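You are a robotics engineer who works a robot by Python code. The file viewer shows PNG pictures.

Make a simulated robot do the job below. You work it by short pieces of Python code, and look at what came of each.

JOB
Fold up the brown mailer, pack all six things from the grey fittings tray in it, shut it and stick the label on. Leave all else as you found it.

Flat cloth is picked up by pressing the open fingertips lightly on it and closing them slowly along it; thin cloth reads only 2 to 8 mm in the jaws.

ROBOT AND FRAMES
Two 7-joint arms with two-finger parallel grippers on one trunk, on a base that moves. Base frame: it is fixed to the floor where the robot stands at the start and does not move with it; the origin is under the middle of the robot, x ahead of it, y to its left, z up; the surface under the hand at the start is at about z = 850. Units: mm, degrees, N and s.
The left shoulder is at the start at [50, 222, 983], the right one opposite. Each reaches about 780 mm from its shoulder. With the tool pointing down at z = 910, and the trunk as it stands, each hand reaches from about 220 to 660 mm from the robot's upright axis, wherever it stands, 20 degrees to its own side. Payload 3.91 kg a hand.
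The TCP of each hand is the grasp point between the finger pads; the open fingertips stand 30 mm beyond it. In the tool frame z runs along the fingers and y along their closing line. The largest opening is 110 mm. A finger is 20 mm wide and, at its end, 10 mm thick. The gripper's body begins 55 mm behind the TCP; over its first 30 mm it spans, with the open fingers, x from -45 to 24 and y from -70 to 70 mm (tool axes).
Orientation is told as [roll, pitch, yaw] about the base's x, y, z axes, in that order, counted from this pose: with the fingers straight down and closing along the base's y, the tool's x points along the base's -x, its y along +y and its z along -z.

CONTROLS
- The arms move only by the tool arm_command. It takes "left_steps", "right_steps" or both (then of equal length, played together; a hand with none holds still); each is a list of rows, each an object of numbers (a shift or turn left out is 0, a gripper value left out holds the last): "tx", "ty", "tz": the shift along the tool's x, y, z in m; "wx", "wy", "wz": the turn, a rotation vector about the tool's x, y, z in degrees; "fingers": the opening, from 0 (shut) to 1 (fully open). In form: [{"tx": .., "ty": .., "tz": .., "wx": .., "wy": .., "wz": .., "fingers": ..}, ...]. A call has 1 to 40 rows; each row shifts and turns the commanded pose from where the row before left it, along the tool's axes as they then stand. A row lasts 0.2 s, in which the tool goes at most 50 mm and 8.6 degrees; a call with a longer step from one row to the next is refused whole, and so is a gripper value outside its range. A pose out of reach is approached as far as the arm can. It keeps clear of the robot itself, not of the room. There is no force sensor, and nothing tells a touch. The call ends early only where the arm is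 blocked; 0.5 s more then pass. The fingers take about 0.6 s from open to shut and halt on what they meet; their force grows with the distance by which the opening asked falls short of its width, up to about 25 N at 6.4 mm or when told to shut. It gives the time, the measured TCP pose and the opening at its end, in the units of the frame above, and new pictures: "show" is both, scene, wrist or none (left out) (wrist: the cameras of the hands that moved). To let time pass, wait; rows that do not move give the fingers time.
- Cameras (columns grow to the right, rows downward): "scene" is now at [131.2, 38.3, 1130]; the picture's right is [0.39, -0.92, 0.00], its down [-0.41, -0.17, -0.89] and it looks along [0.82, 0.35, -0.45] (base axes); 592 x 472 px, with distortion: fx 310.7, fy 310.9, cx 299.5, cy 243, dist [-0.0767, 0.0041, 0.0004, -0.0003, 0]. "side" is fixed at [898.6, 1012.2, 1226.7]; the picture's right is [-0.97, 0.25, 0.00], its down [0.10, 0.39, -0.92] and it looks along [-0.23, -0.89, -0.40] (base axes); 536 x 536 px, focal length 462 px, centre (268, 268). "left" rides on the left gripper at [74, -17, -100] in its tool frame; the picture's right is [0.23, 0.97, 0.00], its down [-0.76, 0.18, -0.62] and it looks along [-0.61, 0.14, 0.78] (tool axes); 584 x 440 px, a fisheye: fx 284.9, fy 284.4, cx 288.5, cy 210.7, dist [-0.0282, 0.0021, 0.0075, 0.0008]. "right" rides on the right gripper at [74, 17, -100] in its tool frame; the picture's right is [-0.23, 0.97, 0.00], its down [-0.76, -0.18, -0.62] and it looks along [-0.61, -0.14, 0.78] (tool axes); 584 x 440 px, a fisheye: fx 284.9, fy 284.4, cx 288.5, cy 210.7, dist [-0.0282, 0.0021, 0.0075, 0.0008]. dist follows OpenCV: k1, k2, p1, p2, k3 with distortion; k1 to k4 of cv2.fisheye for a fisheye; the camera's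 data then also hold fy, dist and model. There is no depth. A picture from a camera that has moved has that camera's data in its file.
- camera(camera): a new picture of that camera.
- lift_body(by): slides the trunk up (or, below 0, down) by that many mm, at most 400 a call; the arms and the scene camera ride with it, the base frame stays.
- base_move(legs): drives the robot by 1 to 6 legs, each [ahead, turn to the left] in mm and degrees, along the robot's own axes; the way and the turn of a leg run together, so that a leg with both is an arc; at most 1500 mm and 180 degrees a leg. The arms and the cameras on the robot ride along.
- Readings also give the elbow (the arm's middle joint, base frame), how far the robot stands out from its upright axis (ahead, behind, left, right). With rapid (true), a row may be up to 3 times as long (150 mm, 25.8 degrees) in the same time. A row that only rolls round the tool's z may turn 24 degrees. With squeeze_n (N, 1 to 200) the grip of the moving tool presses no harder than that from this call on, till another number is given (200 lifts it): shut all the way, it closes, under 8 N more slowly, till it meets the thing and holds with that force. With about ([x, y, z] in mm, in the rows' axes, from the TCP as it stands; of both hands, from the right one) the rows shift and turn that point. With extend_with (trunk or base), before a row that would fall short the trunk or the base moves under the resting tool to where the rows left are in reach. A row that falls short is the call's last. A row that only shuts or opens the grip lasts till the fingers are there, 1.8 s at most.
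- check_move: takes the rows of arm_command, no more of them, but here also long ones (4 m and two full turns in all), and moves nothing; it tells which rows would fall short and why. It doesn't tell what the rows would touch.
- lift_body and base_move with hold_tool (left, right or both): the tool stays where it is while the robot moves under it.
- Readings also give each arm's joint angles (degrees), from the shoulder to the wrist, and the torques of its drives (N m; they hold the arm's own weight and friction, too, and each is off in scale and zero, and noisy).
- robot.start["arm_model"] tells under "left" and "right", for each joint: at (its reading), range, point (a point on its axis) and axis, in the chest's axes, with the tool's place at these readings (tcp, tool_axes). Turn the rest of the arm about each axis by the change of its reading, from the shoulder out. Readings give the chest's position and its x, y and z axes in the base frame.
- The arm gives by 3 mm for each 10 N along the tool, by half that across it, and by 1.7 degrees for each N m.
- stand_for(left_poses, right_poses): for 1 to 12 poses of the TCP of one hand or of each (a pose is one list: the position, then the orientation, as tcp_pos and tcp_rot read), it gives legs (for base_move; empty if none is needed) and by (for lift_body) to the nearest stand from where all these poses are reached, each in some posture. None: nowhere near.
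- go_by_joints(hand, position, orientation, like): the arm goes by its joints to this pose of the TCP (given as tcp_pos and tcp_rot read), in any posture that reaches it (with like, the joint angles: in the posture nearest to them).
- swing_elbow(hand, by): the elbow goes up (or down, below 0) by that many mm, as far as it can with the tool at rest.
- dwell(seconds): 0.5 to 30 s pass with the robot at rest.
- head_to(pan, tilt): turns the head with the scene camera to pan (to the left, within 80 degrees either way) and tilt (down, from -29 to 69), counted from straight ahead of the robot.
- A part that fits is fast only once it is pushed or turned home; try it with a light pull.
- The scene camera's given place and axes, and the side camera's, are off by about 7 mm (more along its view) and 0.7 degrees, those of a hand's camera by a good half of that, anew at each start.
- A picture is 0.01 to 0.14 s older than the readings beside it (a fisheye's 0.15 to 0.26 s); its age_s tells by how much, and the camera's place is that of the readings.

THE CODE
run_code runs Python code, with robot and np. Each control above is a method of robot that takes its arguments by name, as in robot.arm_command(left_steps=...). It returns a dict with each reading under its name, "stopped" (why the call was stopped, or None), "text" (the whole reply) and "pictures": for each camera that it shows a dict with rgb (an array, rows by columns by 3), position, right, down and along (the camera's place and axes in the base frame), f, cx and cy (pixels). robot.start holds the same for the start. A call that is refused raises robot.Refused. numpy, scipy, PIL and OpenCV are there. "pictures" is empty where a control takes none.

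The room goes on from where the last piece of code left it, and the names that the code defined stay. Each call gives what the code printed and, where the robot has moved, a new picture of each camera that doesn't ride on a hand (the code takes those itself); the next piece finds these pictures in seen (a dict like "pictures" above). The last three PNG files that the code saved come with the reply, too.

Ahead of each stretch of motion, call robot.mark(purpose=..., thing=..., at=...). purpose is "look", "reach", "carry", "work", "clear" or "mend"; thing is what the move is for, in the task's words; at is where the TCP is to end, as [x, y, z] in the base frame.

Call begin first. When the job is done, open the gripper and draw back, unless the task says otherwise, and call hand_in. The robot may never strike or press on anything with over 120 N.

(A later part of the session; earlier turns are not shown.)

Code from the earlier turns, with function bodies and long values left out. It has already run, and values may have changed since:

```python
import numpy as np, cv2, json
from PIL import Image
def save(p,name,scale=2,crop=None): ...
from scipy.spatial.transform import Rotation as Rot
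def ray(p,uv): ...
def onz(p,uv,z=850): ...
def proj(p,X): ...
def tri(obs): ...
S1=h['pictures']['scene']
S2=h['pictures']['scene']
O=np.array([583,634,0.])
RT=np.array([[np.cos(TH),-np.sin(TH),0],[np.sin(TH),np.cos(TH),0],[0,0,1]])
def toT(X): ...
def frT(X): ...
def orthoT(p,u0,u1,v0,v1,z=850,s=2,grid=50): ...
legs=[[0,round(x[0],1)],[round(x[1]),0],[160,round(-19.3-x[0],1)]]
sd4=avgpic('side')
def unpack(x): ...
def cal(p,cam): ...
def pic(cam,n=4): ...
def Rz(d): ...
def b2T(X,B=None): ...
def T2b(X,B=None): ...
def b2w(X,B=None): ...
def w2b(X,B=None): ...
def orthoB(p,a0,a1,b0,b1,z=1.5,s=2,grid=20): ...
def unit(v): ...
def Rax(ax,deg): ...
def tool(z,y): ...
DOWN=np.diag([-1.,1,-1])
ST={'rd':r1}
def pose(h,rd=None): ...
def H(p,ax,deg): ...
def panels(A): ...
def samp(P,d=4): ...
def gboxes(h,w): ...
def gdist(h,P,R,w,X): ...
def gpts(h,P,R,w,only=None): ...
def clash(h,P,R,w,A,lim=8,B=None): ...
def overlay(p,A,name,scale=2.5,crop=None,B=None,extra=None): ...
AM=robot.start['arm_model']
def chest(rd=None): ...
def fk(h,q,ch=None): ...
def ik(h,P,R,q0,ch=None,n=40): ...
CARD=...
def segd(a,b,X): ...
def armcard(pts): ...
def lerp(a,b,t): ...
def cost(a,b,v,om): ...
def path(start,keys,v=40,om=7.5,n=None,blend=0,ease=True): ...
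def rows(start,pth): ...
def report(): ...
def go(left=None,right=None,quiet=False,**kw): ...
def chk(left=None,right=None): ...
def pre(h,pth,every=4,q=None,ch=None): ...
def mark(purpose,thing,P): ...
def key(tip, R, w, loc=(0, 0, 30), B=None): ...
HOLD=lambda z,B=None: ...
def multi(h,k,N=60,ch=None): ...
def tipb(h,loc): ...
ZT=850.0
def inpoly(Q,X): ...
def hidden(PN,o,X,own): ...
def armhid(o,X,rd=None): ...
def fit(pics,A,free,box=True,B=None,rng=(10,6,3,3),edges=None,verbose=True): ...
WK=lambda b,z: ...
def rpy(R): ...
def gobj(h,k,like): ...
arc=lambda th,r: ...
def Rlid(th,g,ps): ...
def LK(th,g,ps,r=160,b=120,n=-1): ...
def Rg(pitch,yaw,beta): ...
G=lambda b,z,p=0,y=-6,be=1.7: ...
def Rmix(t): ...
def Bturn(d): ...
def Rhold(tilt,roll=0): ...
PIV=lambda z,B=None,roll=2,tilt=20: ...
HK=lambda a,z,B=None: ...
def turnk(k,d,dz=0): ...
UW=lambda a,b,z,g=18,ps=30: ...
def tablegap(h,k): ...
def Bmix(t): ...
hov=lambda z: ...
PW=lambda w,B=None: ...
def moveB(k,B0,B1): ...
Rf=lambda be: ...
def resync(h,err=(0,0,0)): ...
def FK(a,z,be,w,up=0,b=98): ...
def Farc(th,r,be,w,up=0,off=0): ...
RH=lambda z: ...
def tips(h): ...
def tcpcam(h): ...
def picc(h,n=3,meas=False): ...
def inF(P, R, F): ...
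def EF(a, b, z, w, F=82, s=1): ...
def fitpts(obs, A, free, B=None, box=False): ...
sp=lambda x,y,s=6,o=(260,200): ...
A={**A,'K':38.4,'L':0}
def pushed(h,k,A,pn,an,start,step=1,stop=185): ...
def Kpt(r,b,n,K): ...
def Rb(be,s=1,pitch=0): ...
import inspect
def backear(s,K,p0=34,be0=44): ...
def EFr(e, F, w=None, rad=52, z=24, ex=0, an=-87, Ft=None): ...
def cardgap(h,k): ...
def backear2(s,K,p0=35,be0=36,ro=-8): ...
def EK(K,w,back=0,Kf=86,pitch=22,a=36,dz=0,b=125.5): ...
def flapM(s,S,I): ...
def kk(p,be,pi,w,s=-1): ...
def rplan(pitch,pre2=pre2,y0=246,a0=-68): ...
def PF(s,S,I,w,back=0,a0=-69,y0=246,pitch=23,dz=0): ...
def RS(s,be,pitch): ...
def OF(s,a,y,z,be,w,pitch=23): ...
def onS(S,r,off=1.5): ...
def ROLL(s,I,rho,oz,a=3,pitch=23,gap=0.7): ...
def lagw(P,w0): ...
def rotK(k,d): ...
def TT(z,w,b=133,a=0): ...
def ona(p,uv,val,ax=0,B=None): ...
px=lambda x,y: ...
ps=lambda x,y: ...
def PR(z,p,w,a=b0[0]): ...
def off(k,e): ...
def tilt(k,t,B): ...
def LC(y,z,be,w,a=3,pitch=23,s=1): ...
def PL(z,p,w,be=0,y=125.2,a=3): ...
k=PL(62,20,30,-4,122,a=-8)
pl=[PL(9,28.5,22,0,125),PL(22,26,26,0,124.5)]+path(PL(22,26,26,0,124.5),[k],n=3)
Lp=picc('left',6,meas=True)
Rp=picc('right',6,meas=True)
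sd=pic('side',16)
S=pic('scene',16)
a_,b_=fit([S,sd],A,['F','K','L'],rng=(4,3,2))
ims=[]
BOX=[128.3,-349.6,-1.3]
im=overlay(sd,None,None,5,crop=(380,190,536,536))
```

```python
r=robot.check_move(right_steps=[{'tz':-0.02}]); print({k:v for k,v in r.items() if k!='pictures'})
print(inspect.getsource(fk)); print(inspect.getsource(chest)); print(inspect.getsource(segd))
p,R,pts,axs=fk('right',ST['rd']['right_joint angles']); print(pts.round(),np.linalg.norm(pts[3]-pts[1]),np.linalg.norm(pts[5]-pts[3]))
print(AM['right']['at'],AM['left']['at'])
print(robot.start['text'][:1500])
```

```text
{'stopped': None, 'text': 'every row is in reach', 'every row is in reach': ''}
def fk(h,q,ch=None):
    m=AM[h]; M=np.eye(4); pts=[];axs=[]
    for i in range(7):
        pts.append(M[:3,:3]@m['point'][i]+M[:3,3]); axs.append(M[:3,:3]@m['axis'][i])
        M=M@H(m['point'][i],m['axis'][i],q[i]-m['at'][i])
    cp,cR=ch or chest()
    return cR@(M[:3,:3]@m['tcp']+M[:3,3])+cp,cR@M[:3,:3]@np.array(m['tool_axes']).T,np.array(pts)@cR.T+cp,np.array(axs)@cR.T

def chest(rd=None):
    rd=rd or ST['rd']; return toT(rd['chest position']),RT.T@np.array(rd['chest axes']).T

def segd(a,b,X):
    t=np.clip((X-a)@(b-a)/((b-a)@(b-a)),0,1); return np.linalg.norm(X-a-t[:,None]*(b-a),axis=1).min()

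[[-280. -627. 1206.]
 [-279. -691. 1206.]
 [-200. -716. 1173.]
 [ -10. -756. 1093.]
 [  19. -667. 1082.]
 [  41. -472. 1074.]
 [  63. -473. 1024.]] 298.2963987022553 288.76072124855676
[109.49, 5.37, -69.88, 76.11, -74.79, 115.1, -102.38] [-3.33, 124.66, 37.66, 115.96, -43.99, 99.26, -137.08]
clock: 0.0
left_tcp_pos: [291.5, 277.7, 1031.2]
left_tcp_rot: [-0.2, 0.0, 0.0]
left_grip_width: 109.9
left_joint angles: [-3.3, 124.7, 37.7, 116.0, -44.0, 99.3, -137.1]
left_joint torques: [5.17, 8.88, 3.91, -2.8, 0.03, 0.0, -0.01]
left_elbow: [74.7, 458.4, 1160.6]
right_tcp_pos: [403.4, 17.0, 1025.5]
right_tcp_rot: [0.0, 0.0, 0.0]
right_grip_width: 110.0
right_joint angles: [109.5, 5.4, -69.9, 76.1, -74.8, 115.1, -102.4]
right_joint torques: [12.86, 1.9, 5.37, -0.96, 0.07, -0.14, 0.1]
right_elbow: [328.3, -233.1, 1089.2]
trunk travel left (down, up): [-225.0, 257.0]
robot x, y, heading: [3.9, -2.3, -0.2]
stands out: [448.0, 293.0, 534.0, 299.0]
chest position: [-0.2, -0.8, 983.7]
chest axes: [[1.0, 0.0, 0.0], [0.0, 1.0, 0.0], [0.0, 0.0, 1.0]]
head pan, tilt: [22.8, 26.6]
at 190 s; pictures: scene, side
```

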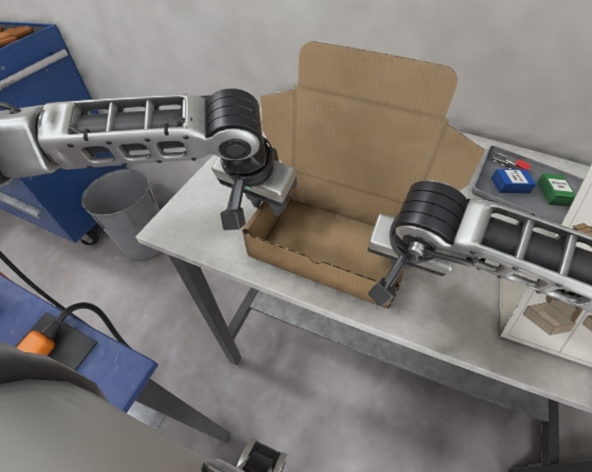

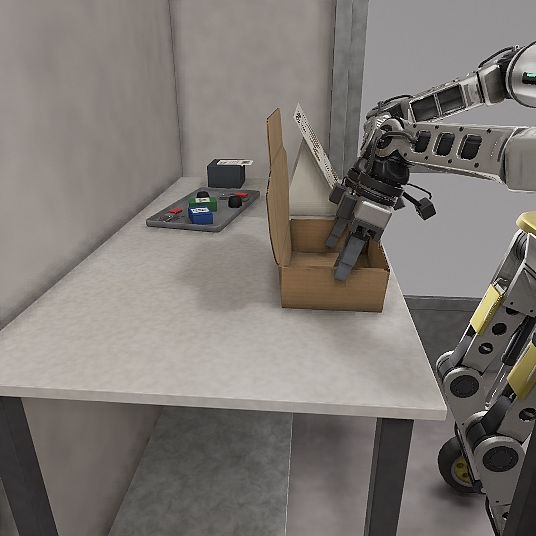

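```python
cp,cR=chest(); print(cp.round(1),cR.round(3))
def CH(u,v,z,hd=1): return (np.array([u,v,z],float),Rz(hd))
def swiv(h,pts):
    S_,E_,W_=pts[1],pts[3],pts[5]; n=unit(W_-S_); r=E_-S_-n*((E_-S_)@n); up=unit(np.array([0,0,1.])-n*n[2]); out=np.cross(n,up)*(1 if h=='right' else -1)
    return np.degrees(np.arctan2(r@up,r@out))
def sweep(h,k,q0,ch,step=6):
    q,e,pts=ik(h,k[0],k[1],q0,ch,n=100); res=[]
    rg=np.array(AM[h]['range'])
    for sg in (1,-1):
        qq=q.copy()
        for it in range(60):
            p,r,pts,axs=fk(h,qq,ch); J=np.vstack([np.cross(axs,p-pts).T,200*axs.T]); nv=np.linalg.svd(J)[2][-1]
            if (swiv(h,fk(h,qq+nv*.5,ch)[2])-swiv(h,pts))*sg<0: nv=-nv
            qq=qq+nv*step
            for j in range(3):
                p,r,pts,axs=fk(h,qq,ch); ee=np.r_[k[0]-p,200*Rot.from_matrix(k[1]@r.T).as_rotvec()]; J=np.vstack([np.cross(axs,p-pts).T,200*axs.T]); qq=qq+np.degrees(np.linalg.pinv(J,1e-3)@ee)
            if (qq<rg[:,0]+1).any() or (qq>rg[:,1]-1).any() or abs(swiv(h,pts))>150: break
            res.append((swiv(h,pts),armcard(pts),qq.copy(),pts[3]))
    return e,sorted(res,key=lambda x:x[0])
def TK(u,v,z,yaw,pitch,w,az=0):
    # fingertip centre at (u,v,z); lean by pitch toward azimuth az
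    R=Rz(az)@Rax((0,1,0),-pitch)@Rz(yaw-az)@DOWN
    return (np.array([u,v,z],float)-30*R[:,2],R,float(w))
ch=CH(-135,-466.5,1240)
picks={'latch2':TK(388,-880,857,-5,0,50,-5),'foot1':TK(385,-808,858,0,0,55),'foot2':TK(490,-852,860,-10,18,55,-10),'green':TK(462,-772,860,18,12,70,18),'blue':TK(448,-670,860,20,8,90,20),'latch1':TK(528,-690,862,80,19,50,-10),'dropNR':TK(262,-455,858,0,5,55),'dropFL':TK(350,-318,860,0,10,90)}
q0=np.array([100,5,-125,60,-70,60,-100.])
for n,k in picks.items():
    e,res=sweep('right',k,q0,ch); print(n,'e',round(e,1))
    for r_ in res[::max(1,len(res)//7)]+res[-1:]: print('   ',round(r_[0]),round(r_[1]),r_[2].round(),r_[3].round())
```

```text
[-332.7 -470.  1205.6] [[ 1. -0. -0.]
 [ 0.  1. -0.]
 [ 0.  0.  1.]]
latch2 e 0.0
    -25 7 [  50.   44.  -45.   58. -121.   86. -171.] [ 101. -883. 1106.]
    -18 3 [  53.   47.  -54.   58. -115.   83. -169.] [ 103. -890. 1120.]
    -12 9 [  57.   48.  -63.   58. -109.   80. -168.] [ 105. -895. 1133.]
    -5 7 [  62.   49.  -72.   58. -103.   77. -167.] [ 108. -898. 1147.]
    1 12 [  66.   50.  -81.   58.  -98.   74. -167.] [ 112. -900. 1160.]
    8 19 [  71.   50.  -90.   58.  -92.   71. -166.] [ 116. -901. 1172.]
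    14 28 [  75.   50.  -99.   58.  -87.   68. -166.] [ 121. -900. 1185.]
    20 36 [  80.   49. -108.   58.  -81.   65. -167.] [ 126. -898. 1198.]
    27 43 [  84.   48. -117.   58.  -75.   62. -167.] [ 132. -894. 1210.]
    37 55 [  90.   46. -130.   58.  -66.   57. -169.] [ 141. -886. 1227.]
    40 59 [  92.   45. -134.   58.  -62.   56. -170.] [ 145. -883. 1232.]
foot1 e 0.0
    -44 7 [  41.   34.  -29.   68. -136.   96. -170.] [  99. -844. 1061.]
    -32 7 [  45.   39.  -41.   68. -127.   91. -166.] [ 102. -863. 1083.]
    -22 7 [  51.   43.  -53.   68. -118.   86. -163.] [ 106. -877. 1106.]
    -12 10 [  58.   46.  -66.   68. -110.   81. -160.] [ 112. -886. 1129.]
    -2 9 [  65.   48.  -80.   68. -102.   76. -159.] [ 119. -891. 1152.]
    7 23 [  73.   48.  -93.   68.  -95.   71. -158.] [ 126. -892. 1175.]
    17 37 [  80.   47. -107.   68.  -87.   65. -158.] [ 135. -889. 1197.]
    26 52 [  87.   45. -120.   68.  -79.   60. -158.] [ 144. -882. 1219.]
    40 70 [  95.   40. -136.   68.  -66.   53. -161.] [ 158. -866. 1246.]
    46 78 [  98.   38. -144.   68.  -59.   49. -163.] [ 165. -856. 1258.]
foot2 e 0.1
    -46 3 [  51.   30.  -30.   47. -142.   72. -170.] [ 135. -824. 1086.]
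    -34 9 [  54.   34.  -43.   47. -132.   68. -166.] [ 136. -838. 1102.]
    -22 8 [  58.   37.  -57.   47. -122.   65. -163.] [ 139. -849. 1118.]
    -10 3 [  63.   39.  -70.   47. -113.   61. -161.] [ 143. -856. 1136.]
    1 14 [  69.   40.  -84.   47. -103.   56. -159.] [ 148. -859. 1154.]
    11 28 [  74.   40.  -97.   47.  -94.   52. -158.] [ 154. -859. 1172.]
    22 41 [  79.   39. -111.   47.  -84.   48. -158.] [ 160. -855. 1188.]
    37 58 [  86.   36. -127.   47.  -70.   42. -160.] [ 170. -845. 1208.]
    47 68 [  89.   33. -139.   47.  -58.   38. -163.] [ 177. -835. 1221.]
    51 72 [  90.   32. -143.   47.  -53.   37. -165.] [ 180. -831. 1225.]
green e 28.9
blue e 0.0
    -22 6 [  60.   28.  -65.   61. -119.   77. -171.] [ 161. -805. 1111.]
    -14 7 [  64.   29.  -73.   61. -113.   74. -169.] [ 166. -810. 1126.]
    -7 12 [  68.   30.  -82.   61. -107.   70. -167.] [ 171. -813. 1142.]
    1 26 [  72.   30.  -91.   61. -101.   67. -166.] [ 176. -814. 1159.]
    8 40 [  77.   30.  -99.   61.  -95.   63. -166.] [ 182. -813. 1175.]
    15 53 [  81.   29. -108.   61.  -88.   59. -166.] [ 187. -809. 1190.]
    23 65 [  85.   27. -116.   61.  -82.   55. -166.] [ 191. -804. 1205.]
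    34 81 [  90.   24. -128.   61.  -71.   50. -168.] [ 198. -792. 1227.]
    41 90 [  93.   22. -135.   61.  -64.   46. -170.] [ 202. -782. 1239.]
    45 94 [  94.   21. -139.   61.  -60.   45. -171.] [ 204. -776. 1245.]
latch1 e 197.8
dropNR e 0.2
    -66 38 [  30.    1.  -48.   93. -161.  109. -127.] [  77. -673.  987.]
    -51 16 [  38.    7.  -60.   93. -147.  104. -116.] [ 112. -704. 1013.]
    -35 6 [  49.   12.  -72.   93. -135.   96. -107.] [ 146. -726. 1050.]
    -19 6 [  60.   14.  -86.   93. -124.   87. -100.] [ 175. -735. 1095.]
    -3 7 [  72.   13. -100.   93. -114.   77.  -94.] [ 198. -732. 1146.]
    13 47 [  83.   10. -114.   93. -104.   66.  -90.] [ 213. -715. 1198.]
    34 96 [  96.    2. -130.   93.  -91.   50.  -88.] [ 216. -677. 1260.]
    51 129 [ 105.   -7. -141.   93.  -79.   38.  -89.] [ 207. -636. 1299.]
    58 143 [ 108.  -11. -146.   93.  -72.   33.  -92.] [ 199. -615. 1313.]
dropFL e 0.3
    -39 110 [  59.  -22.  -70.   40. -140.   81. -120.] [ 152. -556. 1108.]
    -34 108 [  61.  -21.  -74.   40. -136.   80. -119.] [ 155. -558. 1113.]
    -30 107 [  62.  -21.  -78.   40. -132.   79. -118.] [ 159. -559. 1118.]
    -25 105 [  64.  -21.  -82.   40. -128.   78. -117.] [ 162. -560. 1124.]
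    -21 105 [  66.  -20.  -85.   40. -124.   77. -116.] [ 165. -561. 1129.]
    -16 105 [  67.  -20.  -89.   40. -120.   75. -115.] [ 168. -561. 1135.]
    -11 105 [  69.  -20.  -93.   40. -116.   74. -114.] [ 170. -561. 1141.]
    -7 106 [  71.  -20.  -96.   40. -112.   72. -113.] [ 172. -561. 1148.]
    -2 108 [  72.  -21. -100.   40. -108.   71. -113.] [ 174. -560. 1154.]
    7 115 [  75.  -21. -108.   40.  -99.   68. -112.] [ 176. -557. 1166.]
    11 119 [  77.  -22. -111.   40.  -95.   66. -112.] [ 177. -555. 1172.]
    11 119 [  77.  -22. -111.   40.  -95.   66. -112.] [ 177. -555. 1172.]
at 190 s; pictures: none, as the robot has not moved
```

```python
import inspect
S=pic('scene',3); sd=pic('side',3)
from PIL import Image
Image.fromarray(np.clip(S['rgb'],0,255).astype(np.uint8)).resize((1184,944),Image.LANCZOS).save('s.png')
Image.fromarray(np.clip(sd['rgb'],0,255).astype(np.uint8)).resize((1072,1072),Image.LANCZOS).save('sd.png')
print(ST['rd']['text'] if 'text' in ST['rd'] else ST['rd'])
```

```text
clock: 189.6
left_tcp_pos: [612.1, 379.4, 940.9]
left_tcp_rot: [4.3, -20.0, -22.8]
left_grip_width: 30.3
left_joint angles: [67.6, 56.5, -80.5, 116.3, 55.8, -79.4, 57.9]
left_joint torques: [10.96, 2.87, 5.67, 1.08, -0.27, 0.08, -0.05]
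left_elbow: [465.8, 667.7, 1139.6]
right_tcp_pos: [535.2, 147.1, 898.8]
right_tcp_rot: [-0.4, -23.8, -20.2]
right_grip_width: 9.4
right_joint angles: [67.1, 17.2, -89.2, 99.4, -136.3, 86.0, -94.5]
right_joint torques: [9.87, 0.53, 4.13, 1.11, 0.13, -0.07, 0.12]
right_elbow: [322.4, -74.1, 1092.7]
left joints allow a turn about the tool's z of: [240.0, -120.0]
trunk travel left (down, up): [-446.0, 37.0]
robot x, y, heading: [115.2, 303.9, -18.5]
stands out: [471.0, 293.0, 524.0, 342.0]
chest position: [112.5, 302.0, 1205.6]
chest axes: [[0.9481, -0.3181, 0.0006], [0.3181, 0.9481, 0.0], [-0.0006, 0.0002, 1.0]]
head pan, tilt: [22.0, 52.0]
at 190 s; pictures: s.png, sd.png
```

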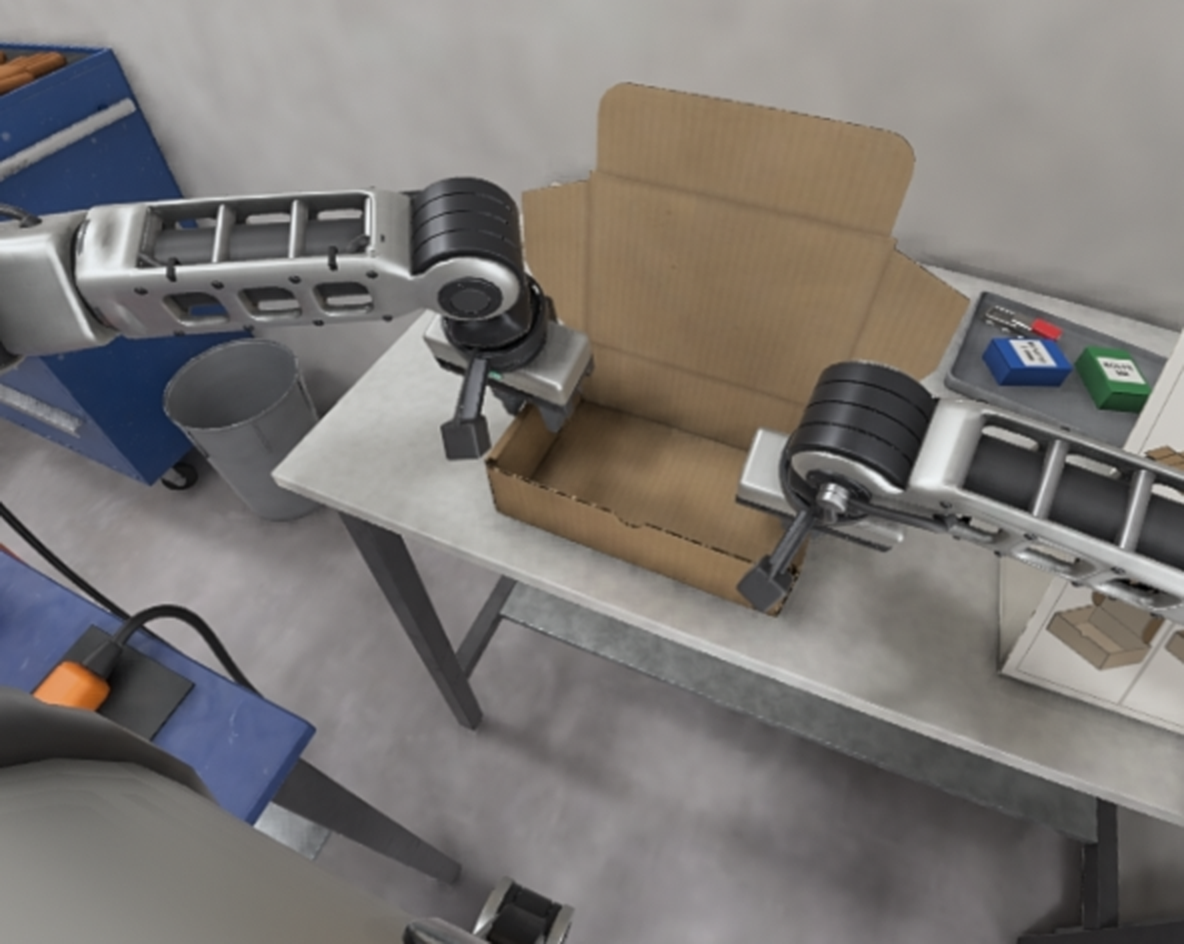

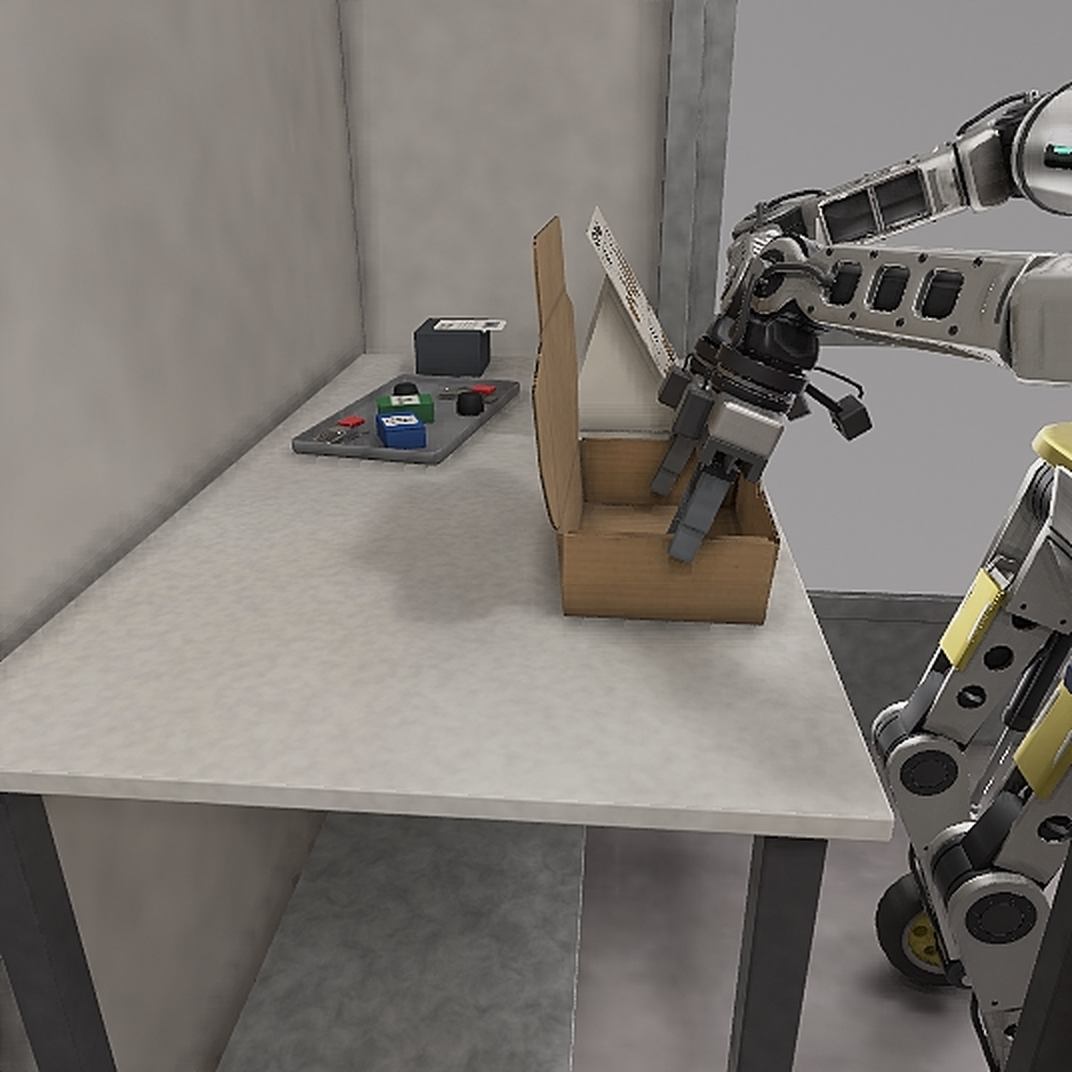

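```python
print(CARD.shape,CARD.min(0),CARD.max(0)); print(A,BOX,ZT); print(O,RT)
```

```text
(480, 3) [   61. -1080.   861.] [ 211. -656. 1120.]
{'F': 85.5, 'K': 85.2, 'L': -0.7, 'T': 0, 'Wl': 0, 'Wr': 0, 'Fl': 90, 'Fr': 90, 'Kl': 90, 'Kr': 90, 'Sl': 90, 'Sr': 90, 'Il': 180, 'Ir': 180} [128.3, -349.6, -1.3] 850.0
[583. 634.   0.] [[ 0.9  0.3  0. ]
 [-0.3  0.9  0. ]
 [ 0.   0.   1. ]]
at 190 s; pictures: none, as the robot has not moved
```

```python
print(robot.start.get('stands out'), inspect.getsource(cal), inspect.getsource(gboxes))
mark('look','free space beside the table, fittings tray',pose('right')[0])
rd=robot.head_to(pan=-45,tilt=38); ST['rd']=rd
SR=pic('scene',3); save(SR,'s.png',2); report()
```

```text
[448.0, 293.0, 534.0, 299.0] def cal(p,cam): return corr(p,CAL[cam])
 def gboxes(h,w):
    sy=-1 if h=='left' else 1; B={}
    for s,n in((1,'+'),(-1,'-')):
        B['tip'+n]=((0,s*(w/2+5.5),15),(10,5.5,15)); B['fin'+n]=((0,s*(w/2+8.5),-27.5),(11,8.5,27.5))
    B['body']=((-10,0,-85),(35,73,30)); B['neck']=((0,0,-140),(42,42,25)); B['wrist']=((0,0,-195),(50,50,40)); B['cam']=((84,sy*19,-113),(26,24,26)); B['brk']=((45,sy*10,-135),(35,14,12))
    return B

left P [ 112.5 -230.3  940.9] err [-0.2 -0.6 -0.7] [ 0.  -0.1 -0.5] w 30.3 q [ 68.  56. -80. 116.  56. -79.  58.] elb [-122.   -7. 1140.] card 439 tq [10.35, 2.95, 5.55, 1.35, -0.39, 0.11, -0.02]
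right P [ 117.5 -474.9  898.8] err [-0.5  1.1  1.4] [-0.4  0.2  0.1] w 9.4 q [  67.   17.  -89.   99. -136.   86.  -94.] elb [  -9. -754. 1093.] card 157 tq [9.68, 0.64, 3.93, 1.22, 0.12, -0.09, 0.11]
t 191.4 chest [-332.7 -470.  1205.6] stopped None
at 191 s; pictures: scene, side, s.png
```

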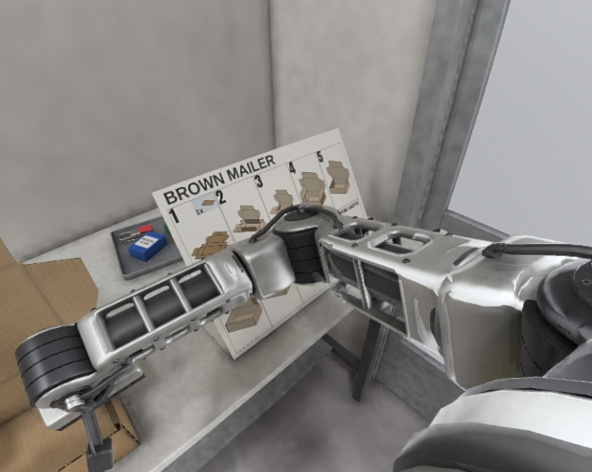

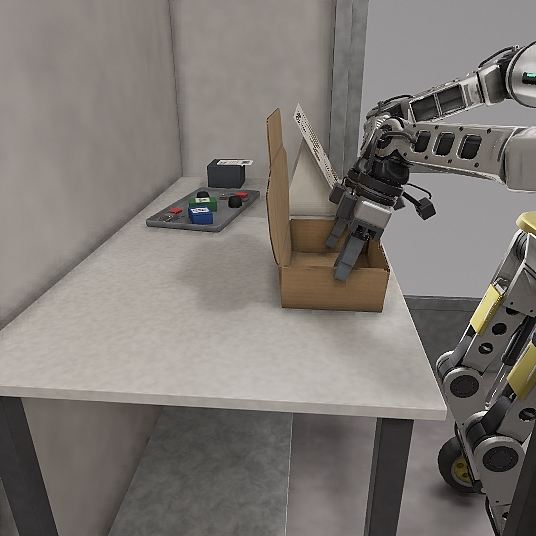

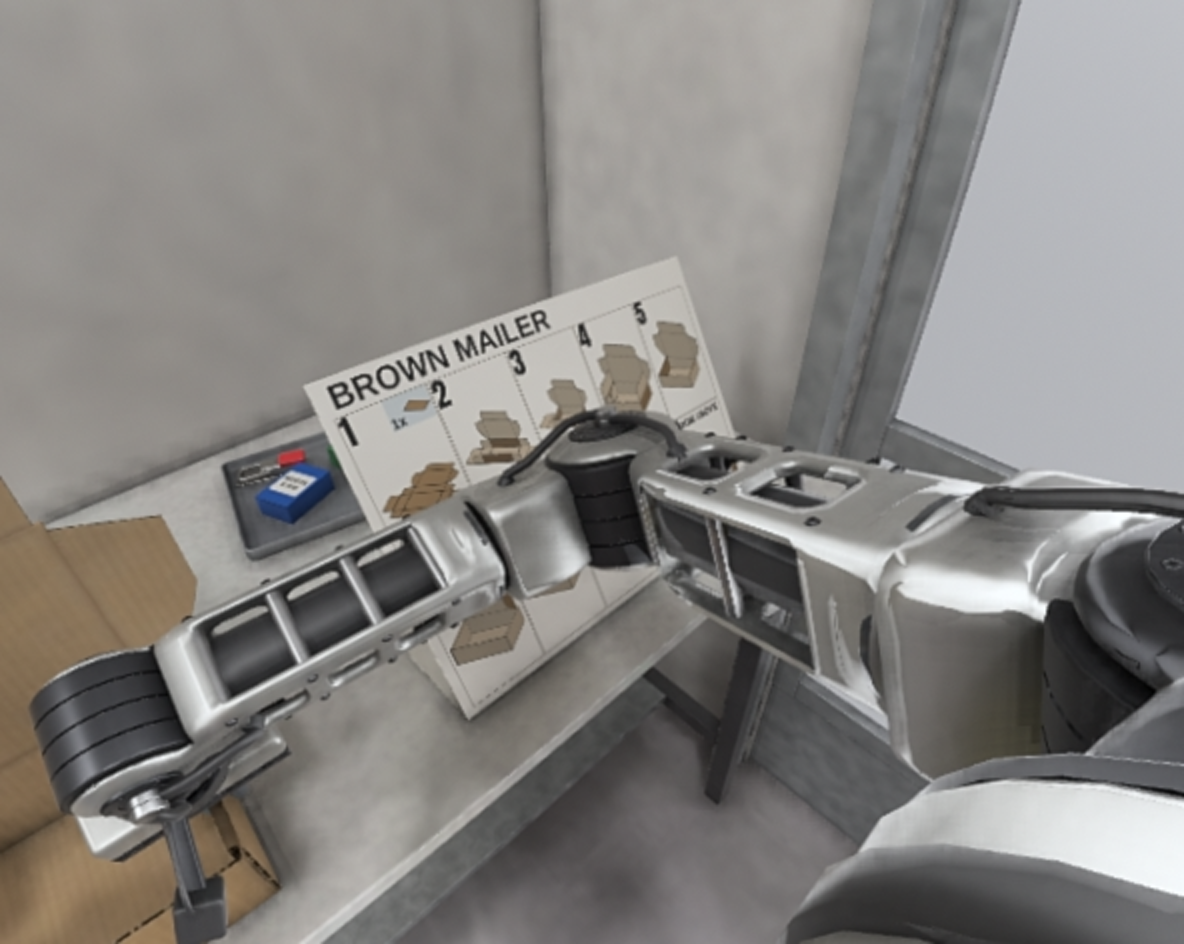

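```python
print(toT(SR['position']))
for uv in [(750/2,762/2),(860/2,843/2),(713/2,801/2),(665/2,700/2)]:
    print(uv,toT(onz(SR,uv,0)).round())
# door lower glass corner etc
sd=pic('side',3)
X,e=tri([(SR,(895/2,423/2)),(sd,(360,172))]); print(toT(X).round(),e)
for uv in [(420,297),(450,299),(420,311),(450,314)]:
    r=ray(sd,uv)[0]@RT; o=toT(sd['position'])
    print(uv,[ (o+r*(v-o[1])/r[1]).round() for v in(-1250,-1350)], toT(onz(sd,uv,0)).round())
# wall corner
for p,uv in[(SR,(540/2,10/2)),(SR,(550/2,280/2)),(sd,(171,5)),(sd,(181,170))]:
    r=ray(p,uv)[0]@RT; o=toT(p['position']); print(o.round(),r[1]/r[0],(o+r*(640-o[0])/r[0]).round())
save(sd,'sd.png',4,(170,80,400,260))
```

```text
[-218.9 -532.9 1332.2]
(375.0, 381.0) [[   41. -1262.     0.]]
(430.0, 421.5) [[ -228. -1277.     0.]]
(356.5, 400.5) [[   44. -1132.     0.]]
(332.5, 350.0) [[  281. -1245.     0.]]
[   -3. -1325.   861.] [array([2.5, 8.1]), array([-3.9, -4.9])]
(420, 297) [array([ -289., -1250.,   358.]), array([ -316., -1350.,   307.])] [[ -479. -1953.     0.]]
(450, 299) [array([ -408., -1250.,   354.]), array([ -442., -1350.,   303.])] [[ -643. -1943.     0.]]
(420, 311) [array([ -297., -1250.,   293.]), array([ -325., -1350.,   239.])] [[ -445. -1787.     0.]]
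(450, 314) [array([ -418., -1250.,   285.]), array([ -453., -1350.,   230.])] [[ -597. -1768.     0.]]
[-219. -533. 1332.] -0.8248516307833333 [  640. -1241.  1345.]
[-219. -533. 1332.] -0.8228893678177951 [  640. -1240.   935.]
[ 173.  456. 1225.] -3.6009567649451406 [  640. -1227.  1397.]
[ 173.  456. 1225.] -3.52551078577111 [  640. -1192.   868.]
at 191 s; pictures: sd.png
```

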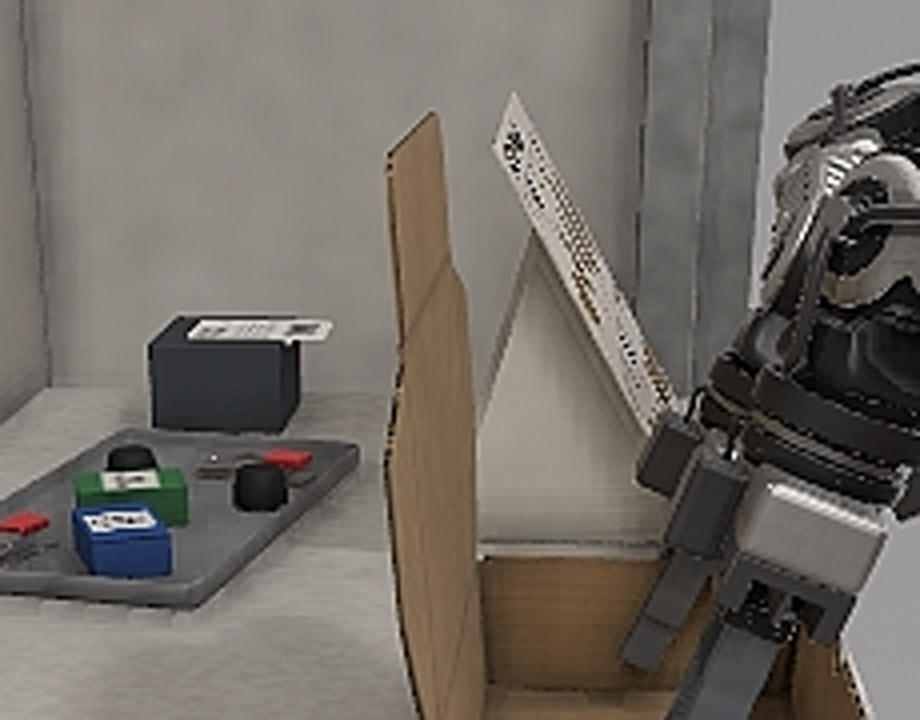

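```python
def grid(P0,P1,P2,s=12):
    P0,P1,P2=[np.array(x,float) for x in(P0,P1,P2)]
    n=int(np.linalg.norm(P1-P0)/s)+2; m=int(np.linalg.norm(P2-P0)/s)+2
    return np.array([P0+(P1-P0)*i+(P2-P0)*j for i in np.linspace(0,1,n) for j in np.linspace(0,1,m)])
CARD2=np.vstack([grid((61,-656,861),(211,-656,1120),(61,-1080,861)),grid((262,-665,852),(180,-665,1055),(262,-1075,852))])
def lidpts(B=None,AA=None):
    Pn=panels(AA or A); return np.vstack([b2T(samp(Pn[n]),B) for n in('L','T','Wl','Wr','K')])[::3]
def elb(S_,W_,sw,h):
    d=np.linalg.norm(W_-S_); n=(W_-S_)/d
    if d>583: return None
    x=(298**2-289**2+d*d)/(2*d); r=np.sqrt(298**2-x*x)
    up=unit(np.array([0,0,1.])-n*n[2]); out=np.cross(n,up)*(1 if h=='right' else -1)
    return S_+n*x+r*(np.cos(np.radians(sw))*out+np.sin(np.radians(sw))*up)
def aclr(S_,E_,W_,X): return min(segd(S_,E_,X)-45,segd(E_,W_,X)-36,np.linalg.norm(X-E_,axis=1).min()-52,np.linalg.norm(X-W_,axis=1).min()-50)
pts=fk('left',ST['rd']['left_joint angles'])[2]; print(pts.round(), swiv('left',pts)); print(swiv('right',fk('right',ST['rd']['right_joint angles'])[2]))
ITEMS={'latch1':(530,-672),'blue':(448,-670),'green':(462,-772),'foot1':(385,-808),'foot2':(490,-852),'latch2':(392,-880)}
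LP=lidpts()
for cu,cv,hd in [(-135,-770,0),(-135,-850,0),(-150,-700,-15),(-150,-770,-15),(-165,-620,-30),(-165,-680,-30),(-165,-740,-30),(-165,-800,-30),(-185,-620,-45),(-185,-700,-45)]:
    S_=np.array([cu,cv,1240.])+Rz(hd)@np.array([50,222,0.]); s=f'{cu,cv,hd} S{S_[:2].round()} '
    for n,(u,v) in ITEMS.items():
        best=None
        for pitch in(0,10,20,30):
            for az in(0,-30,-60,-90):
                k=TK(u,v,858,0,pitch,60,az); W_=k[0]-190*k[1][:,2]
                if np.linalg.norm(W_-S_)>565: continue
                c=min(aclr(S_,elb(S_,W_,sw,'left'),W_,CARD2) for sw in(0,20,40))
                sc=min(c,70)-pitch*1.0
                if best is None or sc>best[0]: best=(sc,c,pitch,az,aclr(S_,elb(S_,W_,20,'left'),W_,LP))
        s+=f'| {n} '+('--' if best is None else f'c{best[1]:.0f} p{best[2]}/{best[3]} l{best[4]:.0f} ')
    print(s)
```

```text
[[-285. -311. 1206.]
 [-286. -247. 1206.]
 [-242. -172. 1187.]
 [-122.   -7. 1140.]
 [ -57.  -75. 1130.]
 [  46. -241. 1120.]
 [  65. -238. 1068.]] -5.197890179589884
-12.906365679143256
(-135, -770, 0) S[ -85. -548.] | latch1 c95 p30/-30 l9 | blue c80 p10/0 l23 | green c67 p30/-60 l22 | foot1 c57 p30/-90 l24 | foot2 --| latch2 c7 p30/-60 l67 
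(-135, -850, 0) S[ -85. -628.] | latch1 c75 p30/-30 l39 | blue c72 p10/-30 l42 | green c54 p30/-60 l46 | foot1 c45 p30/-90 l45 | foot2 c-11 p30/-30 l101 | latch2 c-11 p0/0 l155 
(-150, -700, -15) S[ -44. -499.] | latch1 c104 p20/0 l12 | blue c113 p0/0 l12 | green c72 p20/-30 l29 | foot1 c72 p20/-90 l25 | foot2 c20 p30/-30 l78 | latch2 c45 p30/-90 l54 
(-150, -770, -15) S[ -44. -569.] | latch1 c97 p20/0 l23 | blue c103 p0/0 l22 | green c65 p10/-60 l61 | foot1 c67 p20/-90 l34 | foot2 c43 p30/-60 l72 | latch2 c48 p30/-90 l60 
(-165, -620, -30) S[ -11. -453.] | latch1 c134 p20/0 l7 | blue c140 p0/0 l13 | green c83 p10/-30 l41 | foot1 c74 p10/-90 l42 | foot2 --| latch2 c67 p30/-90 l40 
(-165, -680, -30) S[ -11. -513.] | latch1 c118 p10/0 l29 | blue c137 p0/0 l22 | green c82 p10/0 l61 | foot1 c63 p0/0 l76 | foot2 c81 p30/-60 l53 | latch2 c61 p20/-90 l74 
(-165, -740, -30) S[ -11. -573.] | latch1 c99 p10/0 l38 | blue c126 p0/0 l25 | green c77 p10/0 l72 | foot1 c65 p0/0 l88 | foot2 c72 p30/-60 l63 | latch2 c63 p20/-90 l86 
(-165, -800, -30) S[ -11. -633.] | latch1 c74 p10/0 l48 | blue c102 p0/0 l30 | green c70 p10/-60 l63 | foot1 c54 p0/0 l93 | foot2 c55 p30/-60 l69 | latch2 c62 p30/-90 l64 
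(-185, -620, -45) S[   7. -498.] | latch1 c136 p10/0 l24 | blue c150 p0/0 l23 | green c80 p0/0 l64 | foot1 c76 p0/0 l69 | foot2 c65 p20/-60 l70 | latch2 c75 p20/-90 l66 
(-185, -700, -45) S[   7. -578.] | latch1 c81 p0/0 l59 | blue c127 p0/0 l32 | green c69 p0/0 l83 | foot1 c72 p0/0 l89 | foot2 c79 p30/-60 l64 | latch2 c69 p20/-90 l86
at 191 s; pictures: none, as the robot has not moved
```

```python
o=toT(sd['position'])
for nm,uv in [('wheel c',(468,462)),('wheel bottom',(466,493)),('far knee',(465,385)),('near knee',(506,457)),('plate',(517,222))]:
    r=ray(sd,uv)[0]@RT
    print(nm,[ (o+r*(v-o[1])/r[1]).round() for v in(-300,-470,-640,-700)], toT(onz(sd,uv,0)).round())
save(sd,'sd.png',4,(400,200,536,536))
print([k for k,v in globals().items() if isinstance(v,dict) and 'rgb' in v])
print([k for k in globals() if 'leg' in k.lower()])
print({k:v for k,v in robot.start.items() if k not in('pictures','arm_model','text')})
```

```text
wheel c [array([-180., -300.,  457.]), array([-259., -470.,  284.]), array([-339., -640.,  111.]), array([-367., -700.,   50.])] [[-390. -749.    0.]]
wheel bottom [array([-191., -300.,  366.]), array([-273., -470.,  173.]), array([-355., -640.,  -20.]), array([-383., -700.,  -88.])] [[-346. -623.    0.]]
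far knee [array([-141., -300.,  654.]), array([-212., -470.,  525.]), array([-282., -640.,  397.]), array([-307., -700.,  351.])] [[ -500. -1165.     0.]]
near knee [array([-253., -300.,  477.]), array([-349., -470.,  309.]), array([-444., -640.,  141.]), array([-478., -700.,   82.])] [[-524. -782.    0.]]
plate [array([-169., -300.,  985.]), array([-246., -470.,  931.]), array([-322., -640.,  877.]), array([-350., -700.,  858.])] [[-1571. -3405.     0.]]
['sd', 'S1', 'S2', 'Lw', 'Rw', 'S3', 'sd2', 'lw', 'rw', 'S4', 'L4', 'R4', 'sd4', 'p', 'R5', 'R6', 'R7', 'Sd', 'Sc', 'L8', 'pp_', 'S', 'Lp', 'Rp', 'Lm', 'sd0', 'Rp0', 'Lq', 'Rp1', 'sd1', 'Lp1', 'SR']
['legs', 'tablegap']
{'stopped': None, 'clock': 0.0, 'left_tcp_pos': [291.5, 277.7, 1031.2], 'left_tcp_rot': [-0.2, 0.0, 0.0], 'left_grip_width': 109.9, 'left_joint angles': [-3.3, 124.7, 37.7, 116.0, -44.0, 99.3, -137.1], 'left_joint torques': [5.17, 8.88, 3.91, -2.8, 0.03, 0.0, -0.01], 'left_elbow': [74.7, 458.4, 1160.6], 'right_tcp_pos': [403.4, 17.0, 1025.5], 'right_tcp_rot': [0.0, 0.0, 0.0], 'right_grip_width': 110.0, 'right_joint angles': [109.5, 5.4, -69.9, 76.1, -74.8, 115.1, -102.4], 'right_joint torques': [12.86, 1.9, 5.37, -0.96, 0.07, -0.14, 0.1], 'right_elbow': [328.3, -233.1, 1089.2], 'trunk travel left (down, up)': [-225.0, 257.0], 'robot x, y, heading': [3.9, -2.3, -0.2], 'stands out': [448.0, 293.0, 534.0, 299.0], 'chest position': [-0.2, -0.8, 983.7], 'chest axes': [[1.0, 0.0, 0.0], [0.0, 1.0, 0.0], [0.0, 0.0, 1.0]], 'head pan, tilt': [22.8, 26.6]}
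at 191 s; pictures: sd.png
```

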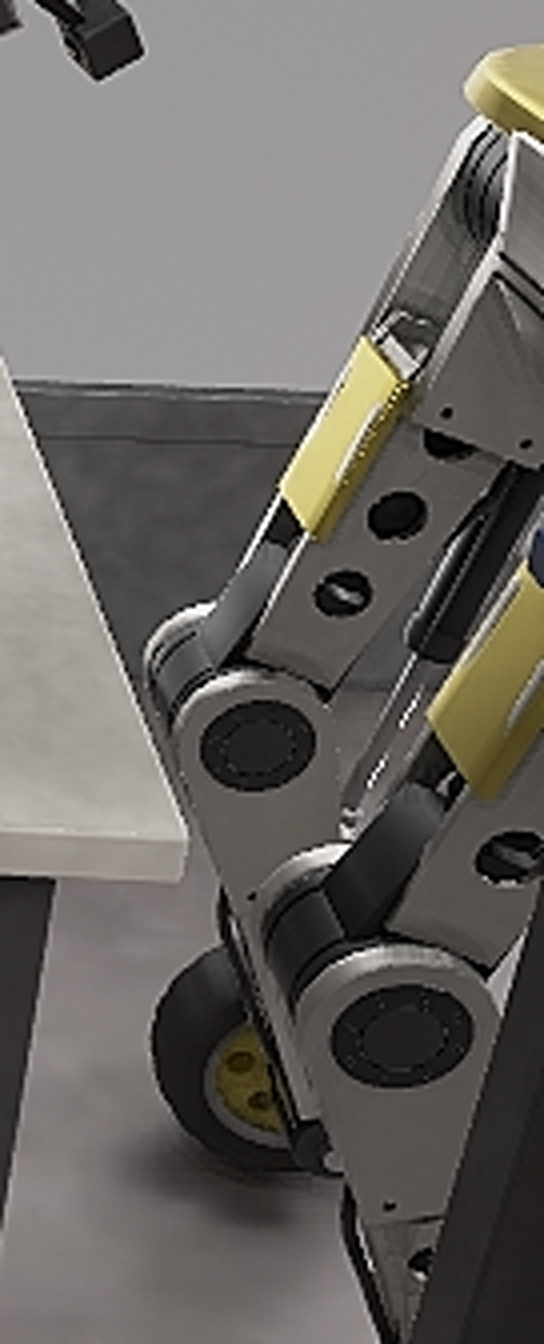

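```python
print(legs)
P0=robot.start['pictures']; print(P0.keys())
save(P0['scene'],'a.png',2)
for n in['S1','S2','S3','S4']: print(n,toT(globals()[n]['position']).round(),(np.array(globals()[n]['along'])@RT).round(2))
save(S1,'b.png',2); save(S2,'c.png',2)
```

```text
[[0, np.float64(64.5)], [227, 0], [160, np.float64(-83.8)]]
dict_keys(['scene', 'right', 'left', 'side'])
S1 [-200. -780. 1138.] [ 0.9 -0.  -0.4]
S2 [-292. -690. 1104.] [ 0.1  0.7 -0.7]
S3 [-205. -776. 1336.] [ 0.8  0.  -0.6]
S4 [ -92. -436. 1310.] [ 0.6  0.2 -0.8]
at 191 s; pictures: a.png, b.png, c.png
```

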